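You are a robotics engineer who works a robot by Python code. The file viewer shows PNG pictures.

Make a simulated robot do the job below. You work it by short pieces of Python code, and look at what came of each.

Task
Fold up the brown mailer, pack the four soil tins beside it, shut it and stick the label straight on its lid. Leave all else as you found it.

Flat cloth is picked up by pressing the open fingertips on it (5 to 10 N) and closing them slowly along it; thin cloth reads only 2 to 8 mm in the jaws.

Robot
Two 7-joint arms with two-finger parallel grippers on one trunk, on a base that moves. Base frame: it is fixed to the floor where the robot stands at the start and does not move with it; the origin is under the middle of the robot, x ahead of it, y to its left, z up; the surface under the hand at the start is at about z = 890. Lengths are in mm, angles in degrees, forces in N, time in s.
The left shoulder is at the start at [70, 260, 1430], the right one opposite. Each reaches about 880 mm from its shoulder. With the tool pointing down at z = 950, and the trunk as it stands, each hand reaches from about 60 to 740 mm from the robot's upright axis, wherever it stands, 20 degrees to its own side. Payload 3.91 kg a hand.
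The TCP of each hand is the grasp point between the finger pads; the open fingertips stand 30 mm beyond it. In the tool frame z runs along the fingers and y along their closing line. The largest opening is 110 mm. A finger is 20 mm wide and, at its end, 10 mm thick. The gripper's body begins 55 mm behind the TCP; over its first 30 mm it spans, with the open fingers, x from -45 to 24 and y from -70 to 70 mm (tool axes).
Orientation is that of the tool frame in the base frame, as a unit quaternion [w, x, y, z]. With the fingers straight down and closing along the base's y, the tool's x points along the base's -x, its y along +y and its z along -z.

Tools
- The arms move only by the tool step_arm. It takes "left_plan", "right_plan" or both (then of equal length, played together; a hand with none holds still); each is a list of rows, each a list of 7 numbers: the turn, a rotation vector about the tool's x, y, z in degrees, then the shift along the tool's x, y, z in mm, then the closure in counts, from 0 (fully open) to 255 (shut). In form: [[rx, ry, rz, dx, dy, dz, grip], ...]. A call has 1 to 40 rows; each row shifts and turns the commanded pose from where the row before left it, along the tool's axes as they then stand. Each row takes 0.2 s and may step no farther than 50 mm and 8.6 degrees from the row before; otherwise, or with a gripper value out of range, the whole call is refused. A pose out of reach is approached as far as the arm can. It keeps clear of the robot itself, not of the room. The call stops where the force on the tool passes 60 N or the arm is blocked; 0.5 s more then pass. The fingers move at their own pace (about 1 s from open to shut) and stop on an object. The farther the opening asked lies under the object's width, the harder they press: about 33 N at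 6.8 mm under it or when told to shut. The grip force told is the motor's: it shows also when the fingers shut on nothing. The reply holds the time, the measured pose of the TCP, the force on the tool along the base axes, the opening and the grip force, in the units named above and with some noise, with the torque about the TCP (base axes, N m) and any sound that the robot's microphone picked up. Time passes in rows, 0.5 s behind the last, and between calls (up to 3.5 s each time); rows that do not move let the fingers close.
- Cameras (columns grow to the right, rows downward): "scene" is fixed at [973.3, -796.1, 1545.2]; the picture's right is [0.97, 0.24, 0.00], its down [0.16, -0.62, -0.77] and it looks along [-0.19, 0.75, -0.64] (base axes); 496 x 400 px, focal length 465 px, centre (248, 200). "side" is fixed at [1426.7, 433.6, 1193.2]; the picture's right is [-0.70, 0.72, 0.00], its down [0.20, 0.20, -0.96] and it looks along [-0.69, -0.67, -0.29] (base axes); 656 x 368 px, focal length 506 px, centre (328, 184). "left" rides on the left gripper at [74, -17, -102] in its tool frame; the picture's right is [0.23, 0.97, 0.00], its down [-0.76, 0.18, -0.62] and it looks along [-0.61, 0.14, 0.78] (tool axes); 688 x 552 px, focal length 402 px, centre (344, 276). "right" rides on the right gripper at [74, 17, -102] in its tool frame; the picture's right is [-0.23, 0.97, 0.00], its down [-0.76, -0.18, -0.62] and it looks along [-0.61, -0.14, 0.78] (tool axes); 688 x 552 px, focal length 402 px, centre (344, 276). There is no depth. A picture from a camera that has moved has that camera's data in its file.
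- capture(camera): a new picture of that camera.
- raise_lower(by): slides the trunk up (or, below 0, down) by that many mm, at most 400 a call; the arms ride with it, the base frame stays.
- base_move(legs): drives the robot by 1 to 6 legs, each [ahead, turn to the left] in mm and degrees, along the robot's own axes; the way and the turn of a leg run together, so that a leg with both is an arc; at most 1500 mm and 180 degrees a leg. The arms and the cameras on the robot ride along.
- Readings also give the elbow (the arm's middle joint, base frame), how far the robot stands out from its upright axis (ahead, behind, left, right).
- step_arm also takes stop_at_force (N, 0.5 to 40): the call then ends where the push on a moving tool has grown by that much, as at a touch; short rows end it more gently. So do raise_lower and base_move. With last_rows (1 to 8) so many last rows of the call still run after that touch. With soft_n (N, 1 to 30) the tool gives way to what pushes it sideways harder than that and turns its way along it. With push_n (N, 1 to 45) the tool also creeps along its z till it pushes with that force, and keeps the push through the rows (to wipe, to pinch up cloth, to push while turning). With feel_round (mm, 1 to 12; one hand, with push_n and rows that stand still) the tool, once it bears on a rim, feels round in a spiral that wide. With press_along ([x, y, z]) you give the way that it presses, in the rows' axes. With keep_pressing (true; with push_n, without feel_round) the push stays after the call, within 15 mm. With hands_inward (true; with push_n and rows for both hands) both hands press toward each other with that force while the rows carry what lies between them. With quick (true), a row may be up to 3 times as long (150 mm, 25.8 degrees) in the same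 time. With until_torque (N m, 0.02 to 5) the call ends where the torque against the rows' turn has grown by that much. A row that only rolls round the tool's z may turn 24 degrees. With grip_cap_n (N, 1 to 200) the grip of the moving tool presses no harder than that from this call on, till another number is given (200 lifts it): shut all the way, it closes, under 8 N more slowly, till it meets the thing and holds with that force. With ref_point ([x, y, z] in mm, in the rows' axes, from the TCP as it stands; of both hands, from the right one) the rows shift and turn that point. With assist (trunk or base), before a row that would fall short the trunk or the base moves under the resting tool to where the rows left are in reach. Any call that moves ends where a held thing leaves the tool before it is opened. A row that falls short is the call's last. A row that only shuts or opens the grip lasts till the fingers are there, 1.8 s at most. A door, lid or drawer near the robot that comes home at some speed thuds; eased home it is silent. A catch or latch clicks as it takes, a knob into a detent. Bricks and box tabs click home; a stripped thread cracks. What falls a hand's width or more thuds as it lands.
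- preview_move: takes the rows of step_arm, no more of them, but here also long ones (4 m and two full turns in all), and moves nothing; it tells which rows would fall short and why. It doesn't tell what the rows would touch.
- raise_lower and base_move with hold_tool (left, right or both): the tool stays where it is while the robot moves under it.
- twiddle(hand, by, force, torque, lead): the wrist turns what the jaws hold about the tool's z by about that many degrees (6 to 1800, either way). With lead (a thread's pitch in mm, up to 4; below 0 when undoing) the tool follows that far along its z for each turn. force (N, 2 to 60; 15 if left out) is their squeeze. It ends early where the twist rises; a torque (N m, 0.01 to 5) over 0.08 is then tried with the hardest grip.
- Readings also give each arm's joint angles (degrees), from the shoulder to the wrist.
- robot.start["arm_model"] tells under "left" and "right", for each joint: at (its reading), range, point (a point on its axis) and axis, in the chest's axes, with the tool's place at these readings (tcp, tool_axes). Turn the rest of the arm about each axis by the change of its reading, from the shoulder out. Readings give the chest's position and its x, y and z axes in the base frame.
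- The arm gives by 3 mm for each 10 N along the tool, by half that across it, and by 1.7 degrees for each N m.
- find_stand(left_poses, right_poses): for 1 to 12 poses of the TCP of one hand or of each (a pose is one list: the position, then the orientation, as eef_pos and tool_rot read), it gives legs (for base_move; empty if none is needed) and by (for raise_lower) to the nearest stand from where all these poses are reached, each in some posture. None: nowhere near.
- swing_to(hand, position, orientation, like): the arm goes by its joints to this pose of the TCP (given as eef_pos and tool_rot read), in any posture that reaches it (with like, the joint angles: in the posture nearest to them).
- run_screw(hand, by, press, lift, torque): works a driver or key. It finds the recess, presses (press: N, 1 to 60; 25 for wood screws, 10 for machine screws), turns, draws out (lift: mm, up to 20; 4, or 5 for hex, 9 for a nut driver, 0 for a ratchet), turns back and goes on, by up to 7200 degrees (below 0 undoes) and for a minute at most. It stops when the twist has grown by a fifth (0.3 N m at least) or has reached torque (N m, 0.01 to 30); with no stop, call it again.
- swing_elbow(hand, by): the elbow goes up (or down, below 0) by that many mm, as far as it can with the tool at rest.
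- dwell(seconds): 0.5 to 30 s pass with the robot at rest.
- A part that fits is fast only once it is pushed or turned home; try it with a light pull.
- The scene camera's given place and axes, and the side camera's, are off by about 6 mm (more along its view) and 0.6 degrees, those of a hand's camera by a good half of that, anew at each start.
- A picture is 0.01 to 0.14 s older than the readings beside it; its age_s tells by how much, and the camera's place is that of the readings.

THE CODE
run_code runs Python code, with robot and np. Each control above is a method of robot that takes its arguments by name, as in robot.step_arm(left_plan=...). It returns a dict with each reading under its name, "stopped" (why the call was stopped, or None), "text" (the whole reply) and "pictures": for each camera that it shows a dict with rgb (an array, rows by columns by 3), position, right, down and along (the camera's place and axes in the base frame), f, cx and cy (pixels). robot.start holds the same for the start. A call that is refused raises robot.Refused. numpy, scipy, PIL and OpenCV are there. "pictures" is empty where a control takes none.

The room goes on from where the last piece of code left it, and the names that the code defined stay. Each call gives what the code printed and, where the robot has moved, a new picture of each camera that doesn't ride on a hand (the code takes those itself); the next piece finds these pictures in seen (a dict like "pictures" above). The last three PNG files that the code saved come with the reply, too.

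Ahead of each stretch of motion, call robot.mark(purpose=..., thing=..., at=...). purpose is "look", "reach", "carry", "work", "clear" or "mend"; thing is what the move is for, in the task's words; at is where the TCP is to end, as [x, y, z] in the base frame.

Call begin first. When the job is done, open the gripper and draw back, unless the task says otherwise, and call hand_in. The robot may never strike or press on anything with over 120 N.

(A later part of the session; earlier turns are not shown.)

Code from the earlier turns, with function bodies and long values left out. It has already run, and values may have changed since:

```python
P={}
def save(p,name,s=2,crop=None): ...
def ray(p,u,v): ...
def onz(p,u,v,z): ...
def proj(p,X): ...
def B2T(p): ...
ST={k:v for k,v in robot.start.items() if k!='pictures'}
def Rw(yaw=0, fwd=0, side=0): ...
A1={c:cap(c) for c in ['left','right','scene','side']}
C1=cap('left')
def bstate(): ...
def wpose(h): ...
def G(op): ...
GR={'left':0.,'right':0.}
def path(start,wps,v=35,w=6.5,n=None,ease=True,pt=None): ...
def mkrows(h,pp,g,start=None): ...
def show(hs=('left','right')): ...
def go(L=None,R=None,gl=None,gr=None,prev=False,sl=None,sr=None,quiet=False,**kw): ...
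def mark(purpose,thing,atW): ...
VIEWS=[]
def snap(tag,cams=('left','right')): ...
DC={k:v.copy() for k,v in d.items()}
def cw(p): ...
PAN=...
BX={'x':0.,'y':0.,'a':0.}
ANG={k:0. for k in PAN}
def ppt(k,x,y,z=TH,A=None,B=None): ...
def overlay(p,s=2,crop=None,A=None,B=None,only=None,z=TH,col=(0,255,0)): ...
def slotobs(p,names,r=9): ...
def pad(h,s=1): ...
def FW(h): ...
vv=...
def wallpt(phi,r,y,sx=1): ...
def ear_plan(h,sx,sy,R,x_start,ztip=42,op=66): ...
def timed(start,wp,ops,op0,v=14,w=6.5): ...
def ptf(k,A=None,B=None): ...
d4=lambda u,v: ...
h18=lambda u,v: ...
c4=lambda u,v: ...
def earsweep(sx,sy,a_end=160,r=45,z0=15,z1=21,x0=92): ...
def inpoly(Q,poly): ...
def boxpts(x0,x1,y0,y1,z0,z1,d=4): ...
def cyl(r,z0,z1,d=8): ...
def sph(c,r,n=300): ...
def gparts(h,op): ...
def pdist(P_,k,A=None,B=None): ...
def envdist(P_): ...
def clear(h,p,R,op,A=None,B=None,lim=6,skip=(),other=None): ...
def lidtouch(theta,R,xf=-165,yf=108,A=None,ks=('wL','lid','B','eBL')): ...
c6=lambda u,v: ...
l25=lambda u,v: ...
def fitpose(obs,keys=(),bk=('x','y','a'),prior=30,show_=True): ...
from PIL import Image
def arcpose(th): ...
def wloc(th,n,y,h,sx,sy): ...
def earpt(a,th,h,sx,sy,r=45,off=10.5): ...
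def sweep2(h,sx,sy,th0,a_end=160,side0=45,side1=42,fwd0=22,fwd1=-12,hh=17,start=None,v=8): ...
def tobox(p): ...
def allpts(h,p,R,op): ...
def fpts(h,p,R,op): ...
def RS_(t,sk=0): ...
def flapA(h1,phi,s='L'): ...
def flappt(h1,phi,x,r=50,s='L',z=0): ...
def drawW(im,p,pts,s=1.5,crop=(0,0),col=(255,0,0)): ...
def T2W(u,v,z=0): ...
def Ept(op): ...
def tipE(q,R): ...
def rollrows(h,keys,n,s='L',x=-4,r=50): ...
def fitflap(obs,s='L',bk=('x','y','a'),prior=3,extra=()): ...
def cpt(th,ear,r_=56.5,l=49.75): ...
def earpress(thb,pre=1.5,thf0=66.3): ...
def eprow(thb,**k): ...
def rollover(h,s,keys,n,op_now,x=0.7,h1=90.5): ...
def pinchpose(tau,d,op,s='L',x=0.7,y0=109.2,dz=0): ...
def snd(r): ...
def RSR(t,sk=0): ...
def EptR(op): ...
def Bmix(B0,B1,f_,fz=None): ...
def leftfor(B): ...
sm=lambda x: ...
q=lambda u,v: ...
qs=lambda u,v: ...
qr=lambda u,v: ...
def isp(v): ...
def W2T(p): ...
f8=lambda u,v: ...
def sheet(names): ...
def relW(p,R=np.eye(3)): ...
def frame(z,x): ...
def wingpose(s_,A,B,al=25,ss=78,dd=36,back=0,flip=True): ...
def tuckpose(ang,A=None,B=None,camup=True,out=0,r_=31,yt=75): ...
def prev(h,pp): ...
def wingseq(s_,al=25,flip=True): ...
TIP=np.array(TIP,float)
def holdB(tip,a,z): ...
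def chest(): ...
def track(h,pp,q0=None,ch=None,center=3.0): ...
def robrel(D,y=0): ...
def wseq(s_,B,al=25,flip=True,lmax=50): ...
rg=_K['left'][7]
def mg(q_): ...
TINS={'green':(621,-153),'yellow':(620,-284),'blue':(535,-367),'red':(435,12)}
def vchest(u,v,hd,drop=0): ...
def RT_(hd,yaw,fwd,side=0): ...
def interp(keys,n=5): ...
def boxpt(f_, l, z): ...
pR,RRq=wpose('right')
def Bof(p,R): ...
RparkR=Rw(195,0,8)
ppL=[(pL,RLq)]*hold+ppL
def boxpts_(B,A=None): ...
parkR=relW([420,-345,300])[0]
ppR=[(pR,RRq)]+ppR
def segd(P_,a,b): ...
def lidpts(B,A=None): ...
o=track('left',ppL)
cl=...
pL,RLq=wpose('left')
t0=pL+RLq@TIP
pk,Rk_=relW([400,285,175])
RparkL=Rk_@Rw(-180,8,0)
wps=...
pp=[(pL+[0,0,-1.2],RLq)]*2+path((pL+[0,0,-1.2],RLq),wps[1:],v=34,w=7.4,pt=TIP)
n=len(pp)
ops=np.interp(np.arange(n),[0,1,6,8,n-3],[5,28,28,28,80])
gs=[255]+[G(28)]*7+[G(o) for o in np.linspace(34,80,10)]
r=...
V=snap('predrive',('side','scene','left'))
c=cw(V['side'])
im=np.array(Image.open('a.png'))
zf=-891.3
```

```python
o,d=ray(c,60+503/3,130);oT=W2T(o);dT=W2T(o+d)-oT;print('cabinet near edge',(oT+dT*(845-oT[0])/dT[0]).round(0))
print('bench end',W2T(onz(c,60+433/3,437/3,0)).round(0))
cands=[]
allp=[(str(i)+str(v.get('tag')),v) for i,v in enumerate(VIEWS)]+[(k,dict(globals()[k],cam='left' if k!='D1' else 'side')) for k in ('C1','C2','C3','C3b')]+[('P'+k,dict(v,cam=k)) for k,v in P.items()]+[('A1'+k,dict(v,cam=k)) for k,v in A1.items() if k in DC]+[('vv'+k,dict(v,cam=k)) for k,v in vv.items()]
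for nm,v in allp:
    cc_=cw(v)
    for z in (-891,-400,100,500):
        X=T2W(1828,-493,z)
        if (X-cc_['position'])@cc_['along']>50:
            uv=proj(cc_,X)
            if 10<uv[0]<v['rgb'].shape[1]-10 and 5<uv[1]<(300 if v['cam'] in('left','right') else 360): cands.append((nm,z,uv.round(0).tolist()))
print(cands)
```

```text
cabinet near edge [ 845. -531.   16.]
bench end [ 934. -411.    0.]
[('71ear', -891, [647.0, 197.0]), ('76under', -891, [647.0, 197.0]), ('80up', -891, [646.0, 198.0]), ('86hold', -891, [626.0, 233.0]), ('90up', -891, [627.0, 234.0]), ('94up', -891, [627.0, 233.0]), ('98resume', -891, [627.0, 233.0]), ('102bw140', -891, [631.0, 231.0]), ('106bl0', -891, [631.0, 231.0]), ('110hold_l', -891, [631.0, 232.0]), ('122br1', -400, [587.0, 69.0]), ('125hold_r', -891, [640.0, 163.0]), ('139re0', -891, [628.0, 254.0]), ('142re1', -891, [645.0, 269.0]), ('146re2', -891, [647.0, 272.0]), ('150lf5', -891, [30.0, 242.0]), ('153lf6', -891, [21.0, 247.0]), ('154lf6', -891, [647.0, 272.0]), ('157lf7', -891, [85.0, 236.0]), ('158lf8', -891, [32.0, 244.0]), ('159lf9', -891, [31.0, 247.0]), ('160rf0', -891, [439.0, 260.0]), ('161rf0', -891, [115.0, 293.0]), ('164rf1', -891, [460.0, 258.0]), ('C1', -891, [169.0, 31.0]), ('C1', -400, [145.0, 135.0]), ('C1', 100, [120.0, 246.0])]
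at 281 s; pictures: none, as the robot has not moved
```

```python
import inspect, time
print(PAN);print(ANG);print(BX);print(TINS);print(DC);print(GR);print(TIP)
print(ST.keys())
show();print(bstate())
```

```text
{'bot': (None, None, None, [(66, 107.5), (66, -107.5), (-66, -107.5), (-66, 107.5)]), 'F': ('bot', (66, 0), (0, -1), [(66, 105), (133.5, 105), (133.5, 10.5), (126, 7.5), (123, 0), (126, -7.5), (133.5, -10.5), (133.5, -105), (66, -105)]), 'B': ('bot', (-66, 0), (0, 1), [(-66, 105), (-134.5, 105), (-134.5, -105), (-66, -105)]), 'lid': ('B', (-134.5, 0), (0, 1), [(-134.5, 96.5), (-264, 96.5), (-264, -96.5), (-134.5, -96.5)]), 'tuck': ('lid', (-264, 0), (0, 1), [(-264, 92), (-308, 92), (-320, 87), (-326, 74), (-326, -74), (-320, -87), (-308, -92), (-264, -92)]), 'eFL': ('F', (0, 104.5), (1, 0), [(69.3, 104.5), (69.3, 163), (73, 166.5), (116, 166.5), (129, 142), (131.5, 104.5)]), 'eBL': ('B', (0, 104.5), (1, 0), [(-69.3, 104.5), (-69.3, 163), (-73, 166.5), (-116, 166.5), (-129, 142), (-131.5, 104.5)]), 'oL': ('bot', (0, 107.5), (1, 0), [(67.5, 107.5), (67.5, 175.5), (-67.5, 175.5), (-67.5, 107.5)]), 'sL': ('oL', (0, 175.5), (1, 0), [(63.5, 175.5), (63.5, 181.5), (-63.5, 181.5), (-63.5, 175.5)]), 'iL': ('sL', (0, 181.5), (1, 0), [(63.5, 181.5), (60.5, 247.5), (47, 247.5), (45.5, 250.5), (24, 250.5), (22.5, 247.5), (-22.5, 247.5), (-24, 250.5), (-45.5, 250.5), (-47, 247.5), (-60.5, 247.5), (-63.5, 181.5)]), 'wL': ('lid', (0, 96.5), (1, 0), [(-137, 96.5), (-140, 108), (-150, 124), (-168, 142), (-192, 156), (-237, 156), (-258, 96.5)]), 'slotFL': ('bot', None, None, [(21, 99), (48.5, 99), (48.5, 103.4), (21, 103.4)]), 'slotBL': ('bot', None, None, [(-21, 99), (-48.5, 99), (-48.5, 103.4), (-21, 103.4)]), 'eFR': ('F', (0, -104.5), (-1, 0), [(69.3, -104.5), (69.3, -163),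 (73, -166.5), (116, -166.5), (129, -142), (131.5, -104.5)]), 'eBR': ('B', (0, -104.5), (-1, 0), [(-69.3, -104.5), (-69.3, -163), (-73, -166.5), (-116, -166.5), (-129, -142), (-131.5, -104.5)]), 'oR': ('bot', (0, -107.5), (-1, 0), [(67.5, -107.5), (67.5, -175.5), (-67.5, -175.5), (-67.5, -107.5)]), 'sR': ('oR', (0, -175.5), (-1, 0), [(63.5, -175.5), (63.5, -181.5), (-63.5, -181.5), (-63.5, -175.5)]), 'iR': ('sR', (0, -181.5), (-1, 0), [(63.5, -181.5), (60.5, -247.5), (47, -247.5), (45.5, -250.5), (24, -250.5), (22.5, -247.5), (-22.5, -247.5), (-24, -250.5), (-45.5, -250.5), (-47, -247.5), (-60.5, -247.5), (-63.5, -181.5)]), 'wR': ('lid', (0, -96.5), (-1, 0), [(-137, -96.5), (-140, -108), (-150, -124), (-168, -142), (-192, -156), (-237, -156), (-258, -96.5)]), 'slotFR': ('bot', None, None, [(21, -99), (48.5, -99), (48.5, -103.4), (21, -103.4)]), 'slotBR': ('bot', None, None, [(-21, -99), (-48.5, -99), (-48.5, -103.4), (-21, -103.4)])}
{'bot': 0.0, 'F': 87.5, 'B': 89.7, 'lid': -1.5, 'tuck': 0, 'eFL': 90, 'eBL': 90, 'oL': 90, 'sL': 90, 'iL': 90, 'wL': 18, 'slotFL': 0.0, 'slotBL': 0.0, 'eFR': 90, 'eBR': 90, 'oR': 90, 'sR': 90, 'iR': 90, 'wR': 0, 'slotFR': 0.0, 'slotBR': 0.0}
{'x': np.float64(10.098884437850394), 'y': np.float64(51.69387732043623), 'a': np.float64(155.75785540274148), 'z': 0, 'p': 0, 'r': 0}
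{'green': (621, -153), 'yellow': (620, -284), 'blue': (535, -367), 'red': (435, 12)}
{'left': array([ 2.8,  2.2,  8.5,  0.5, -0.4, -0.1]), 'right': array([ 1.5, -5. ,  4.2,  0.3, -0.2,  0.1]), 'scene': array([ 1.1,  1.7,  8.4, -0.4,  0. , -0.3]), 'side': array([-2.6,  0.5,  5. , -0.3,  0.1,  0.2])}
{'left': 69.54545454545455, 'right': 194.72727272727275}
[ 0.   0.  29.5]
dict_keys(['stopped', 'text', 't', 'left_eef_pos', 'left_tool_rot', 'left_ft_force', 'left_wrist_torque', 'left_gripper_width', 'left_gripper_force', 'left_joint angles', 'left_elbow', 'right_eef_pos', 'right_tool_rot', 'right_ft_force', 'right_wrist_torque', 'right_gripper_width', 'right_gripper_force', 'right_joint angles', 'right_elbow', 'trunk travel left (down, up)', 'robot x, y, heading', 'stands out', 'chest position', 'chest axes', 'arm_model', 'taken', 'cut short', "left joints allow a turn about the tool's z of", "right joints allow a turn about the tool's z of", 'left_mean force', 'right_mean force', 'right_still pressing with', 'stopped in row 6 (left hand)', 'stopped in row 8 (left hand)', 'left_still pressing with', 'stops so far', 'stopped in row 20 (right hand)', 'stopped in row 11 (left hand)', 'stopped in row 3 (left hand)', 'stopped in row 5 (right hand)', 'heard', 'stopped in row 17 (right hand)', 'stopped in row 10 (right hand)'])
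left tcp [-105.7  280.5  203.9] tip [-101.5  280.6  174.2] z [0.14, 0.0, -0.99] x [0.99, 0.03, 0.14] F [-0.1  0.3  0. ] op 79.7 0.0 q [99, 43, -123, 134, -65, -22, -4]
right tcp [ -63.  -348.1  336.3] tip [ -63.  -344.   306.6] z [0.0, 0.14, -0.99] x [0.96, 0.26, 0.04] F [ 0.  -0.2 -0.4] op 26.2 0.0 q [117, 59, -114, 127, -74, 13, -36]
(np.float64(1321.0), np.float64(235.8), 179.2)
at 281 s; pictures: none, as the robot has not moved
```

```python
o=snap('ctx',('scene','side','left','right'))
save(o['scene'],'/tmp/a.png',2);save(o['side'],'/tmp/b.png',2)
Image.fromarray(np.hstack([o['left']['rgb'],o['right']['rgb']])).save('/tmp/c.png')
print(len(VIEWS))
```

```text
183
at 281 s; pictures: a.png, b.png, c.png
```

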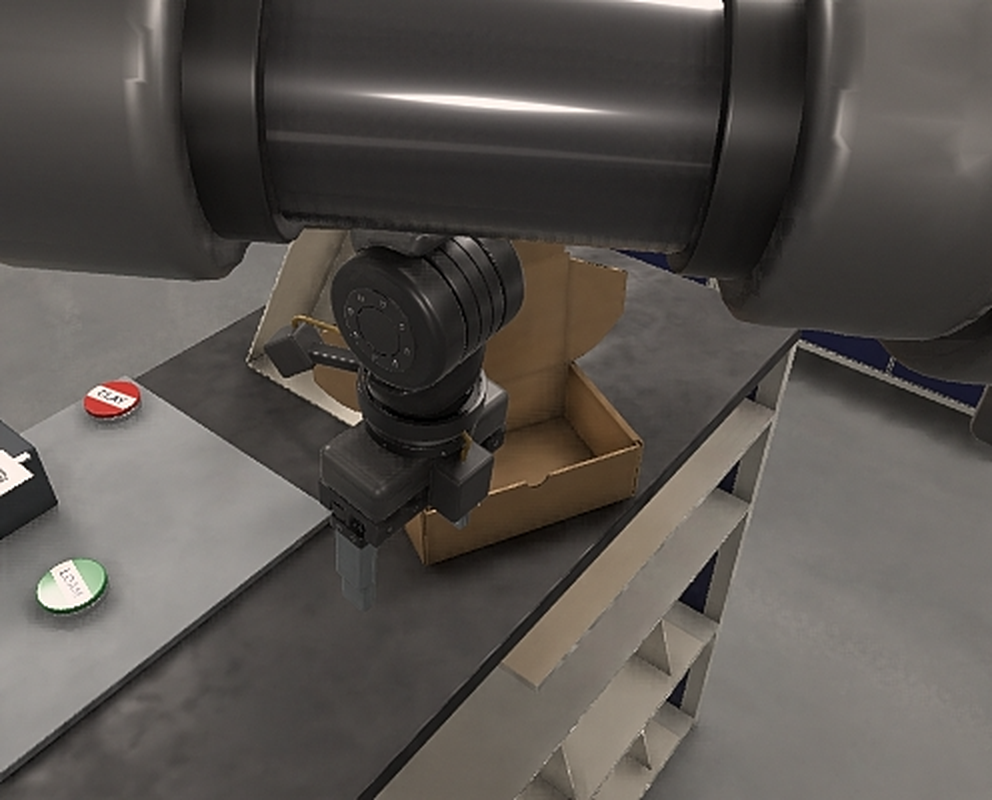

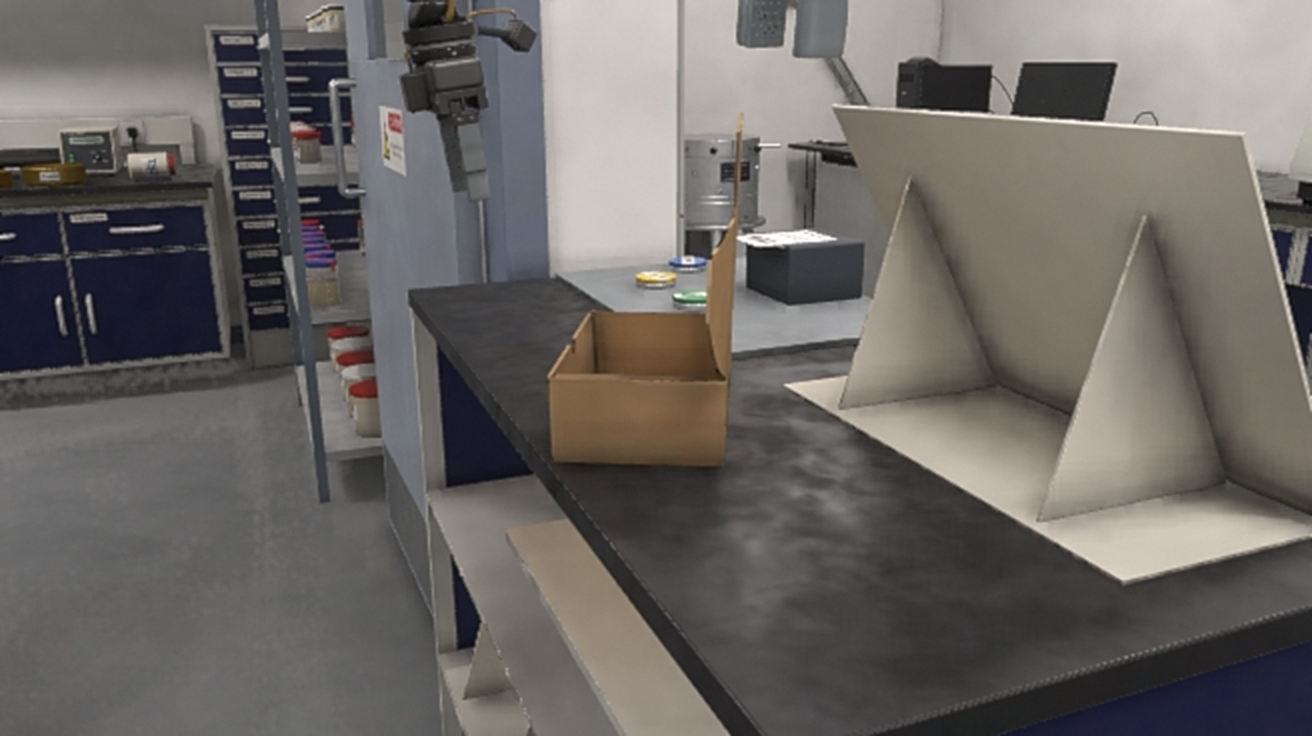

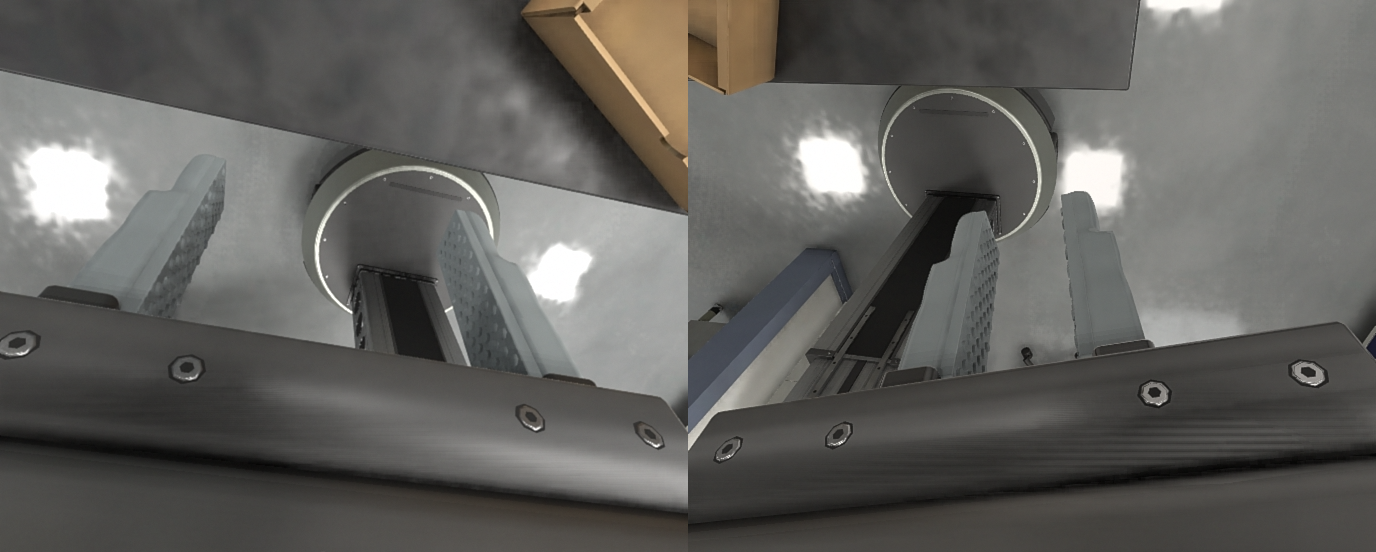

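```python
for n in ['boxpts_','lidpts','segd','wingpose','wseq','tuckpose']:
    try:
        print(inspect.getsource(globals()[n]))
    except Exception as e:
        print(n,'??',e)
print(type(C1), C1.keys() if isinstance(C1,dict) else None)
save(C1 if 'rgb' in C1 else list(C1.values())[0],'/tmp/a.png',2)
save(VIEWS[122],'/tmp/b.png',1.5)
save(A1 if 'rgb' in A1 else list(A1.values())[0],'/tmp/c.png',2)
print(rg)
```

```text
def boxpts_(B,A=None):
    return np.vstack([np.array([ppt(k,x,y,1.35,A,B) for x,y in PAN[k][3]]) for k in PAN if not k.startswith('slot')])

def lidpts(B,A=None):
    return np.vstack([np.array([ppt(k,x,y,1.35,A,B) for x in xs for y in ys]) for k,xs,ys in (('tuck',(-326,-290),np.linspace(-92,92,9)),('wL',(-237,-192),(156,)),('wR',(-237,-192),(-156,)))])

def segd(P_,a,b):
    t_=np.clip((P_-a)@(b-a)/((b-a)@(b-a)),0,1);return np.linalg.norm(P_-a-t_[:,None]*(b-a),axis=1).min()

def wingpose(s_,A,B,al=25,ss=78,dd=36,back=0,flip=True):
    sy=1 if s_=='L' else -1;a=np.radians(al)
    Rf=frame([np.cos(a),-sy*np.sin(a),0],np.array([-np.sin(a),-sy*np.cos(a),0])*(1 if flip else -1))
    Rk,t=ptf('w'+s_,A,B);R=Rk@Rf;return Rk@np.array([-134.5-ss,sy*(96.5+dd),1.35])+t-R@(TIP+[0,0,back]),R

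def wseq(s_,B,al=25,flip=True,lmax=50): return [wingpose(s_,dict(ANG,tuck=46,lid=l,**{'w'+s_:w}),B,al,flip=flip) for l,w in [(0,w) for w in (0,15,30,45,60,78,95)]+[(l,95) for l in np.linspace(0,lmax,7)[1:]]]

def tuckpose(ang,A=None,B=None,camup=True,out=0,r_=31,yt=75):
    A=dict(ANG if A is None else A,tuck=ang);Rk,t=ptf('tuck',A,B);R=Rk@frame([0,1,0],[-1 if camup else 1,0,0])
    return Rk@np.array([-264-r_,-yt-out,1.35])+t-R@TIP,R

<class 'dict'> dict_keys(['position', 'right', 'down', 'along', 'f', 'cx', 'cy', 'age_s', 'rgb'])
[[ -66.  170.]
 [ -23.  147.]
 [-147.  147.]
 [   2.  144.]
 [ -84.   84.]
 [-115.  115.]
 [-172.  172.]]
at 281 s; pictures: a.png, b.png, c.png
```

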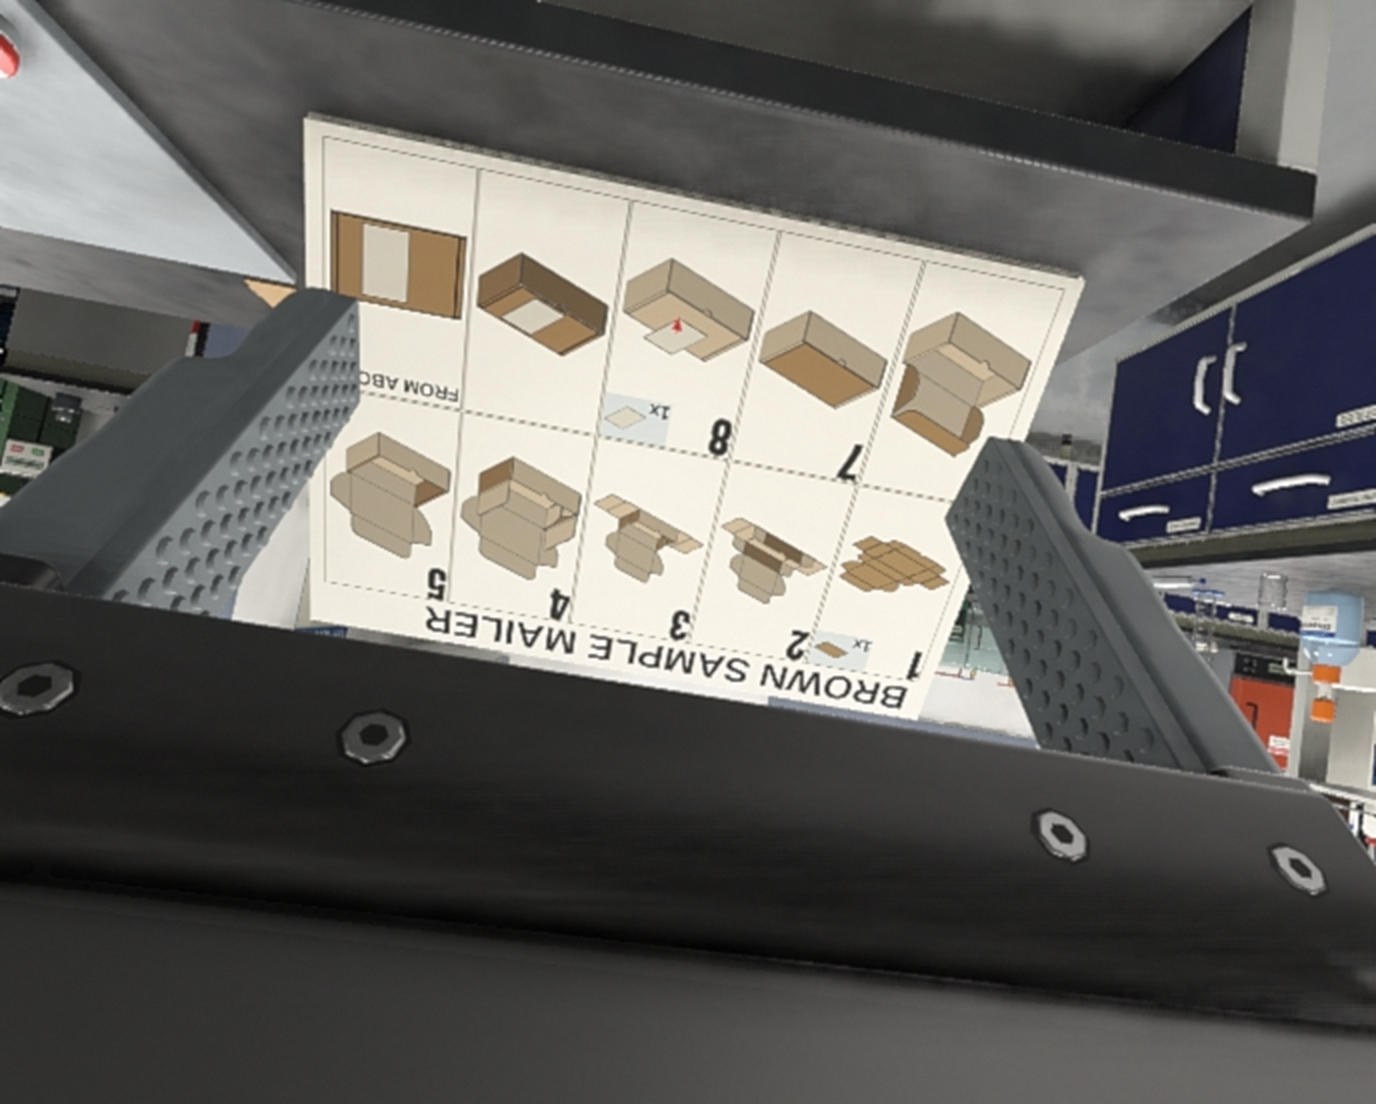

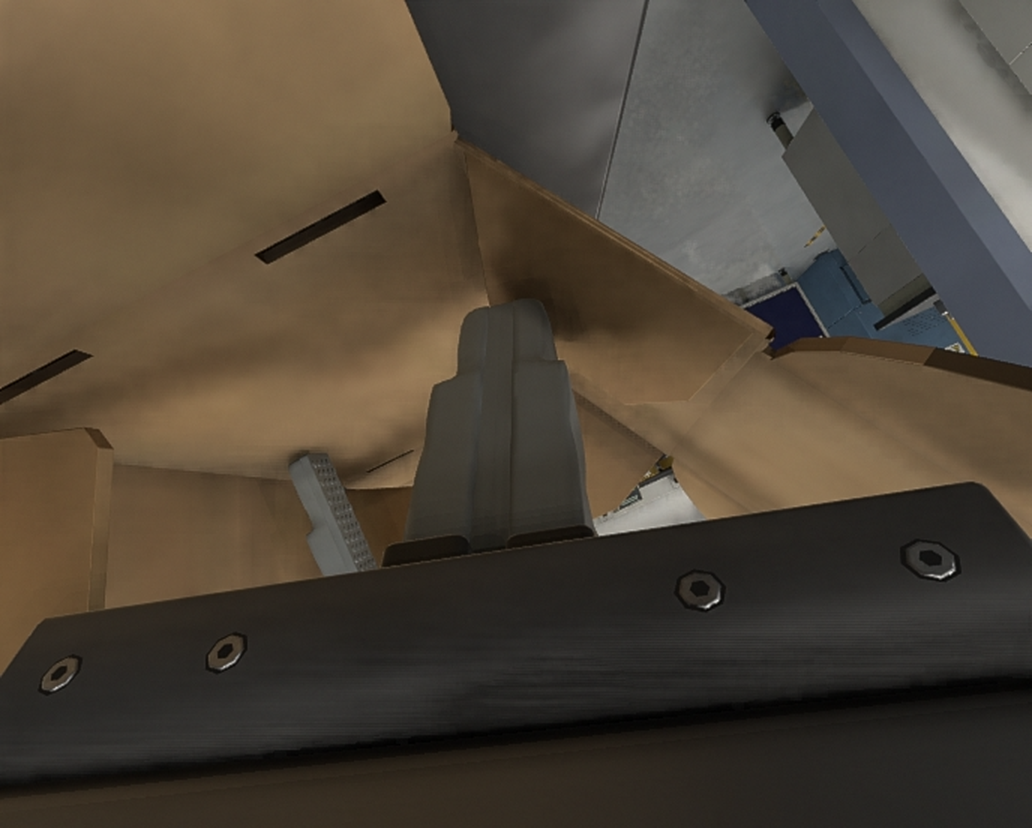

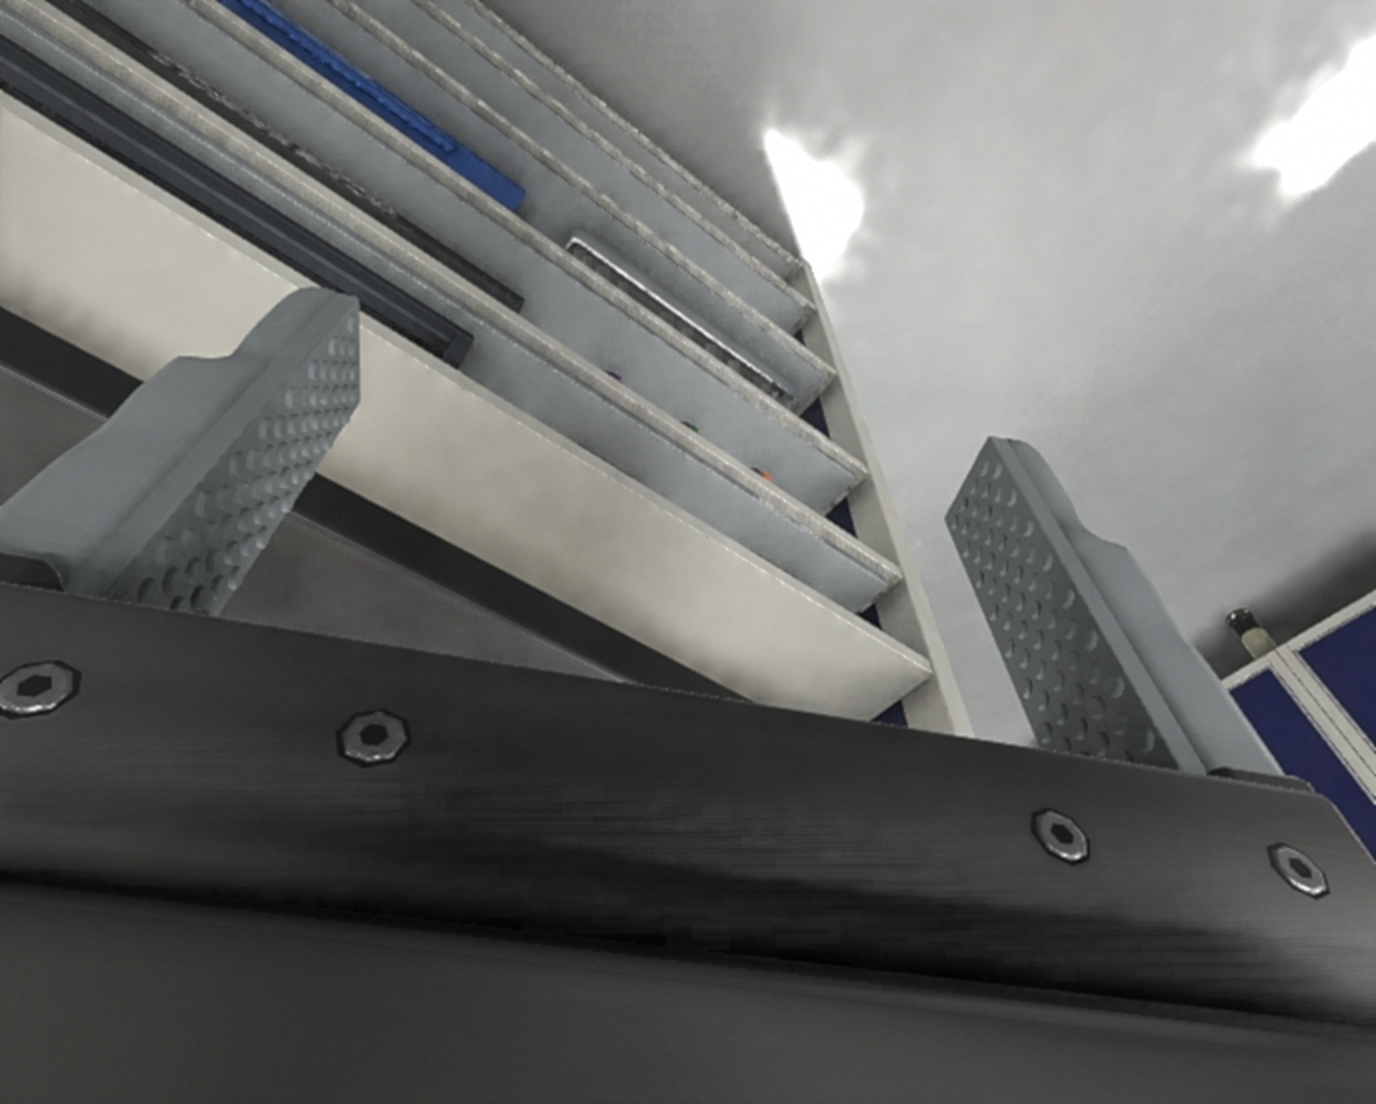

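```python
pr=o['right']
save(pr,'/tmp/a.png',4,(0,200,240,440))
c_=cw(pr)
for uv in [(120,248),(145,250),(157,262),(164,290),(0,352),(0,395),(40,400),(110,365)]:
    P_=onz(c_,*uv,-891.3);print(uv,W2T(P_).round(0))
print(ST['stands out'],ST['left_elbow'],ST['right_elbow'],ST['chest position'])
```

```text
(120, 248) [1807. -591. -891.]
(145, 250) [1809. -473. -891.]
(157, 262) [1870. -437. -891.]
(164, 290) [2034. -454. -891.]
(0, 352) [ 2642. -1690.  -891.]
(0, 395) [ 3117. -1978.  -891.]
(40, 400) [ 3119. -1677.  -891.]
(110, 365) [2654. -979. -891.]
[518.0, 284.0, 576.0, 643.0] [757.1, -622.7, 1460.7] [1292.7, 307.6, 1516.6] [1299.4, -322.3, 1430.8]
at 281 s; pictures: a.png
```

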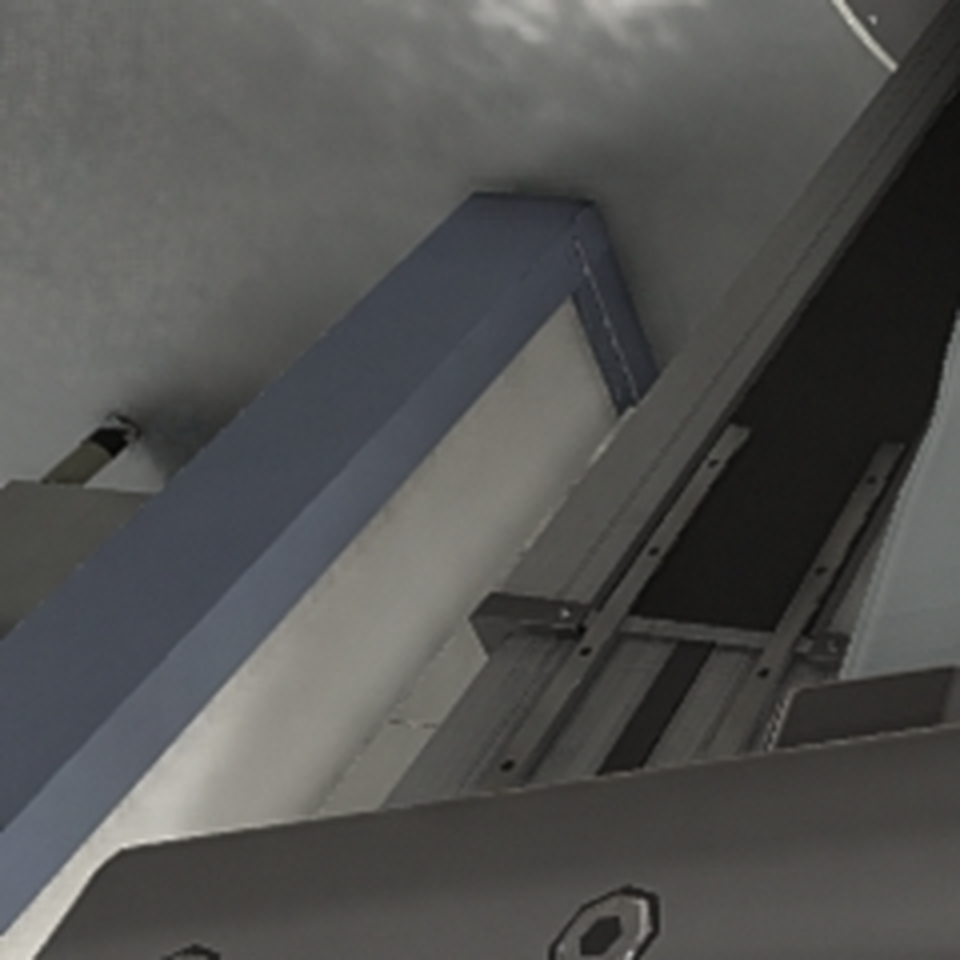

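```python
cands=[]
for i,p_ in enumerate(VIEWS):
    c_=cw(p_);out=[]
    for z in (-891,-400,0,300,600):
        X=T2W(845,-500,z)
        if (X-c_['position'])@c_['along']<50: continue
        u,v=proj(c_,X)
        H,Wd=p_['rgb'].shape[:2]
        if 0<u<Wd and 0<v<(H if p_['cam'] in('scene','side') else 330): out.append((z,int(u),int(v)))
    if out and p_['cam'] not in('side',): cands.append(i);print(i,p_['cam'],p_['tag'],W2T(c_['position']).round(0),out)
print(W2T(cw(o['side'])['position']),W2T(cw(o['scene'])['position']))
for k,p_ in robot.start['pictures'].items(): print(k,p_['position'])
```

```text
1 right in1 [878. 478. 205.] [(-891, 484, 145), (-400, 546, 258)]
3 right hover [855. 430. 186.] [(-891, 389, 143), (-400, 415, 265)]
5 right hold [853. 398.  97.] [(-891, 391, 150), (-400, 418, 284)]
8 right lift40 [852. 399.  96.] [(-891, 391, 151), (-400, 418, 285)]
10 right push12 [852. 400.  96.] [(-891, 389, 152), (-400, 417, 286)]
12 right push12 [853. 399.  98.] [(-891, 389, 152), (-400, 417, 286)]
14 right lift [853. 399.  96.] [(-891, 391, 152), (-400, 418, 286)]
18 right push [853. 400.  96.] [(-891, 390, 151), (-400, 417, 285)]
20 right push [853. 400.  96.] [(-891, 390, 151), (-400, 417, 285)]
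22 right lift [855. 399.  95.] [(-891, 391, 150), (-400, 417, 284)]
24 right push [853. 400.  94.] [(-891, 389, 150), (-400, 416, 285)]
26 right lift [853. 399.  96.] [(-891, 389, 150), (-400, 416, 284)]
28 right lift [853. 399.  96.] [(-891, 388, 150), (-400, 416, 284)]
30 right lift [854. 399.  96.] [(-891, 390, 150), (-400, 417, 284)]
34 right push [854. 399.  95.] [(-891, 391, 149), (-400, 418, 284)]
36 right lift [853. 399.  94.] [(-891, 389, 151), (-400, 416, 285)]
38 right lift [853. 399.  94.] [(-891, 389, 150), (-400, 417, 285)]
40 right over [853. 399.  94.] [(-891, 390, 151), (-400, 417, 285)]
44 right rest [854. 398.  96.] [(-891, 390, 151), (-400, 417, 285)]
48 right rest [887. 398.  98.] [(-891, 372, 162), (-400, 393, 295)]
52 right over [887. 399.  96.] [(-891, 374, 161), (-400, 394, 295)]
56 right rest [887. 398.  96.] [(-891, 373, 162), (-400, 394, 296)]
62 right ear [889. 404. 104.] [(-891, 368, 172), (-400, 389, 303)]
64 right drag [864. 406. 101.] [(-891, 374, 171), (-400, 399, 303)]
71 right ear [849. 405. 112.] [(-891, 346, 222)]
76 right under [849. 405. 112.] [(-891, 346, 222)]
80 right up [849. 405. 112.] [(-891, 346, 222)]
86 right hold [815. 568. 110.] [(-891, 353, 253)]
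90 right up [816. 567. 111.] [(-891, 353, 253)]
94 right up [816. 567. 111.] [(-891, 354, 253)]
98 right resume [816. 567. 111.] [(-891, 354, 253)]
102 right bw140 [816. 568. 109.] [(-891, 356, 252)]
106 right bl0 [816. 568. 109.] [(-891, 356, 252)]
110 right hold_l [816. 568. 109.] [(-891, 356, 252)]
113 right fr0 [750. 507. 171.] [(-891, 452, 212)]
116 right fr1 [788. 456.  82.] [(-891, 374, 57), (-400, 377, 207)]
118 right br0 [938. 575.  53.] [(-891, 427, 15), (-400, 373, 165), (0, 325, 300)]
120 right br1 [923. 572.  50.] [(-891, 419, 15), (-400, 370, 167), (0, 326, 304)]
122 right br1 [872. 476.  73.] [(-891, 198, 60), (-400, 261, 205)]
125 right hold_r [835. 418. 103.] [(-891, 340, 189), (-400, 351, 320)]
139 right re0 [843. 462. 211.] [(-891, 352, 269)]
142 right re1 [828. 453. 192.] [(-891, 363, 284)]
146 right re2 [827. 454. 180.] [(-891, 363, 287)]
154 right lf6 [828. 454. 180.] [(-891, 363, 286)]
160 right rf0 [778. 638.  75.] [(-400, 257, 47), (0, 105, 101)]
164 right rf1 [770. 567. 135.] [(-400, 288, 38), (0, 135, 92)]
167 right rf2 [762. 386. 209.] [(-891, 133, 77)]
172 right rf5 [759. 374. 140.] [(-891, 9, 124)]
[1127.6  971.1  299.9] [1210.5 -326.4  647.2]
scene [ 973.3 -796.1 1545.2]
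right [ 461.3 -333.7 1137.6]
left [ 530.5  172.4 1103.9]
side [1426.7  433.6 1193.2]
at 281 s; pictures: none, as the robot has not moved
```

```python
save(VIEWS[118],'/tmp/a.png',1.6);save(VIEWS[164],'/tmp/b.png',1.6);save(o['side'],'/tmp/c.png',4,(150,0,370,220))
```

```text
at 281 s; pictures: a.png, b.png, c.png
```

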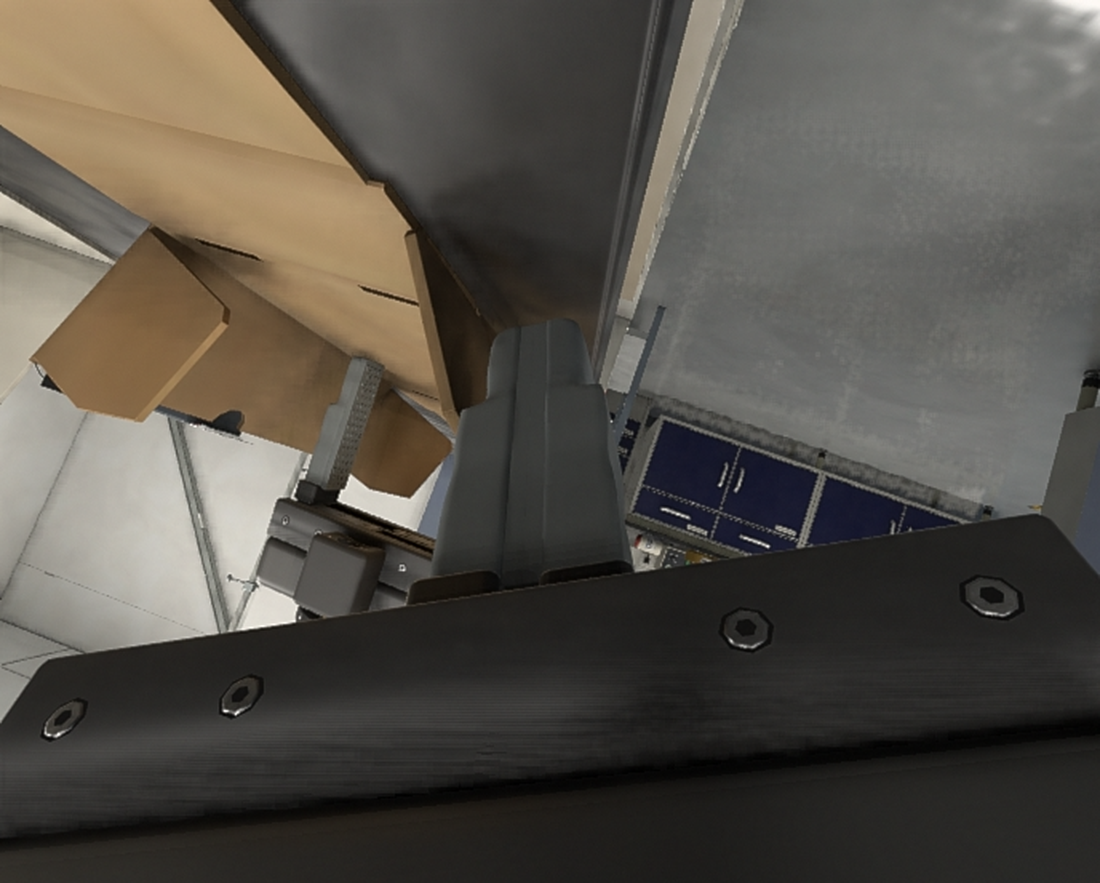

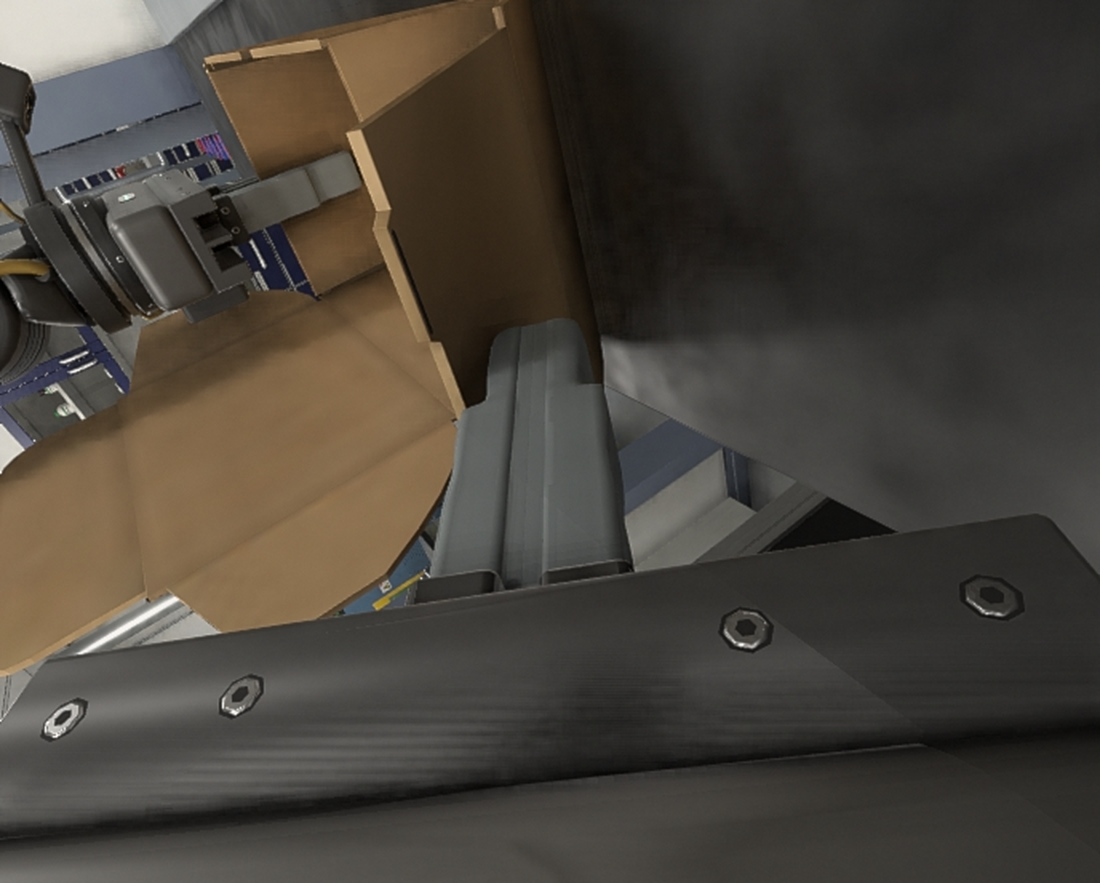

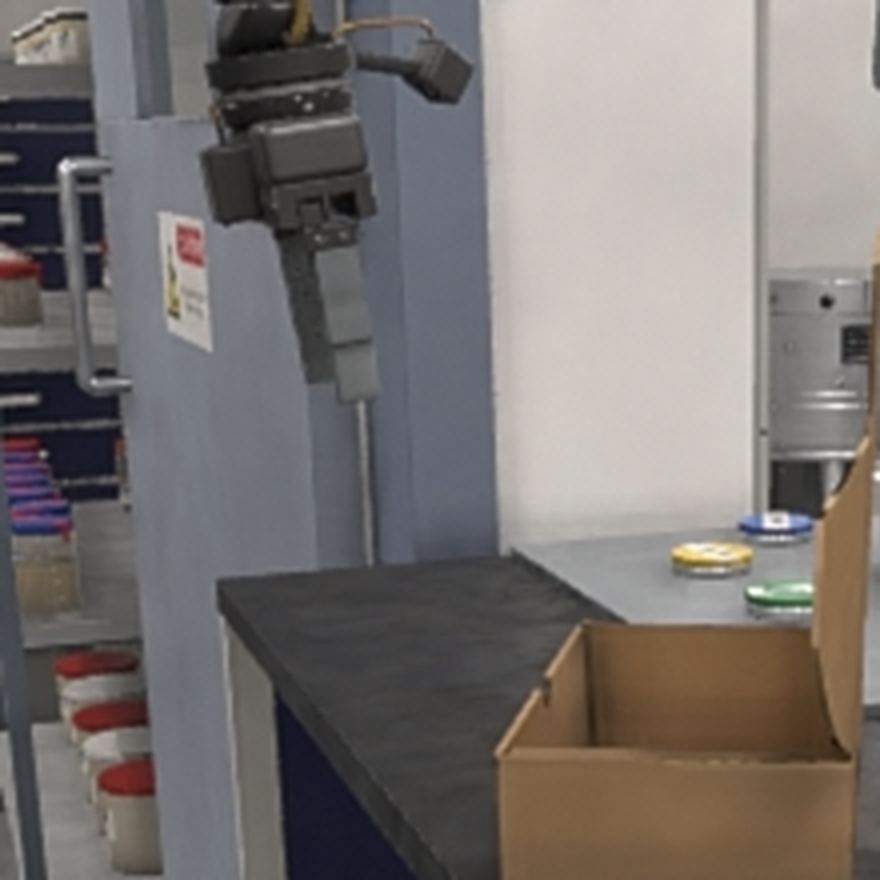

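```python
def vline(*obs):
    A_=[];b_=[]
    for p_,u,v in obs:
        o_,d_=ray(cw(p_),u,v);t0=W2T(o_)[:2];t1=W2T(o_+d_*1000)[:2];d2=(t1-t0)/np.linalg.norm(t1-t0);n_=np.array([-d2[1],d2[0]]);A_.append(n_);b_.append(n_@t0)
    return np.linalg.lstsq(np.array(A_),np.array(b_),rcond=None)[0].round(0)
S_=o['side']
print('jamb/wall edge',vline((S_,272.5,70),(VIEWS[164],150/1.6,50/1.6)))
for v_ in (-420,-465,-500,-531):
    out=[]
    for uv in [(272.5,70),(252,100),(241.5,120),(228,120)]:
        o_,d_=ray(cw(S_),*uv);t0=W2T(o_);t1=W2T(o_+d_*1000);k=(v_-t0[1])/(t1[1]-t0[1]);out.append((t0+(t1-t0)*k).round(0)[0])
    print(v_,out)
save(VIEWS[164],'/tmp/a.png',5,(0,0,180,160));save(VIEWS[160],'/tmp/b.png',5,(0,0,180,160))
```

```text
jamb/wall edge [ 722. -451.]
-420 [np.float64(731.0), np.float64(793.0), np.float64(826.0), np.float64(863.0)]
-465 [np.float64(718.0), np.float64(782.0), np.float64(816.0), np.float64(855.0)]
-500 [np.float64(708.0), np.float64(774.0), np.float64(808.0), np.float64(848.0)]
-531 [np.float64(700.0), np.float64(767.0), np.float64(802.0), np.float64(842.0)]
at 281 s; pictures: a.png, b.png
```

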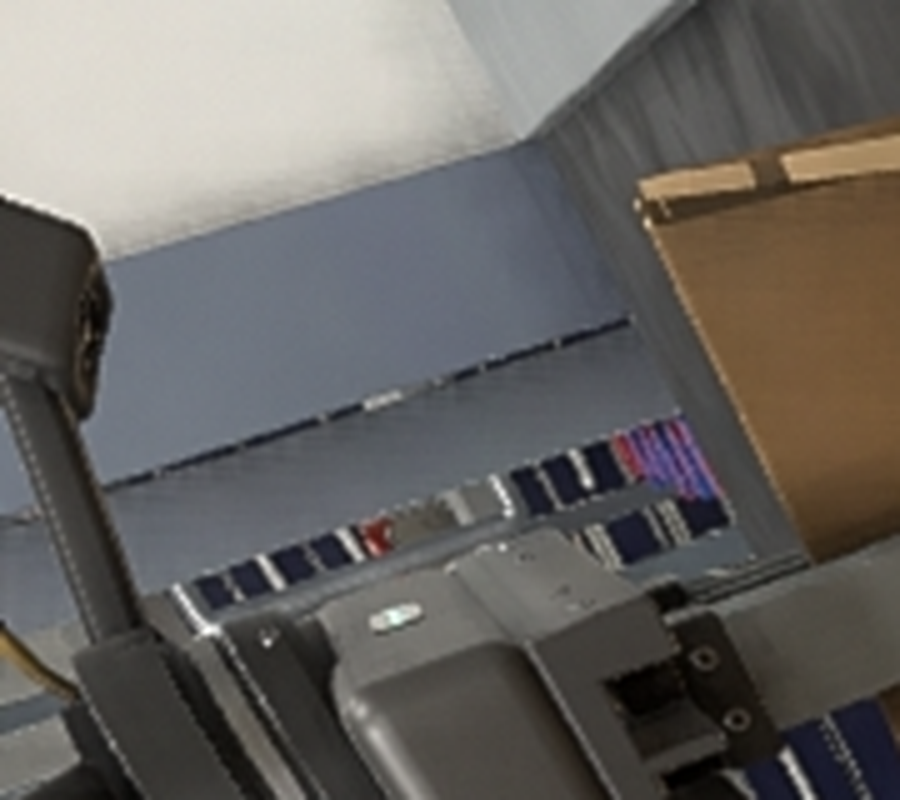

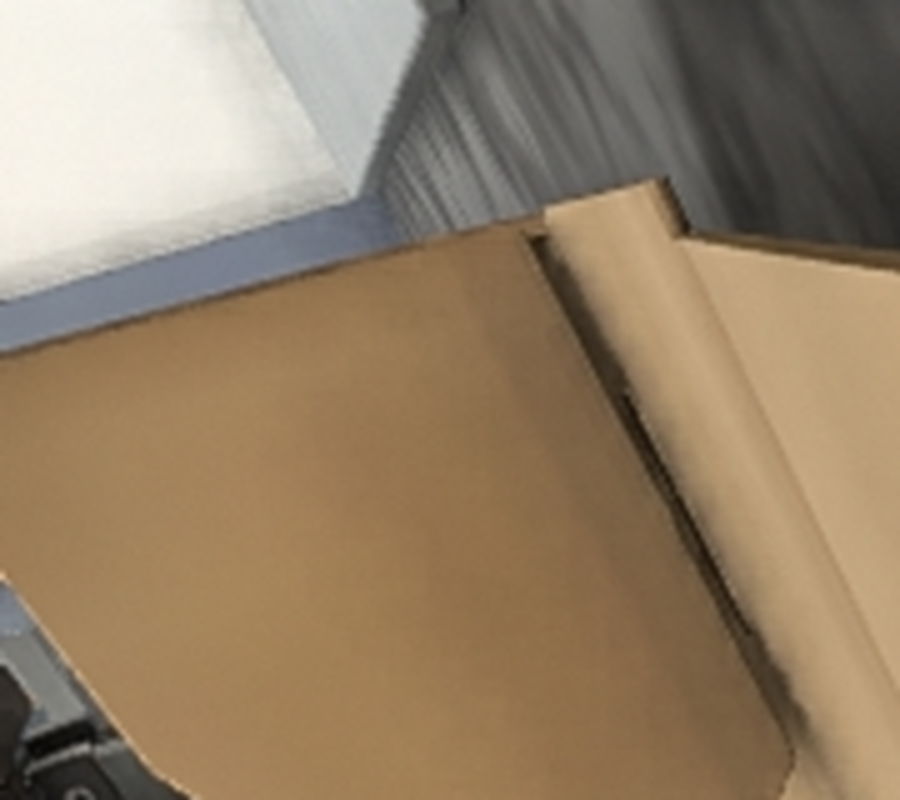

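```python
sp=robot.start['pictures']
save(sp['right'],'/tmp/a.png',1.6);save(sp['scene'],'/tmp/b.png',2);save(sp['side'],'/tmp/c.png',2)
for uv in [(278.75,137.5),(204.5,145),(339,133)]: print(uv,W2T(onz(cw(S_),*uv,8 if uv[0]>250 else 0)).round(0))
```

```text
(278.75, 137.5) [ 725. -401.    8.]
(204.5, 145) [ 932. -420.    0.]
(339, 133) [ 540. -394.    8.]
at 281 s; pictures: a.png, b.png, c.png
```

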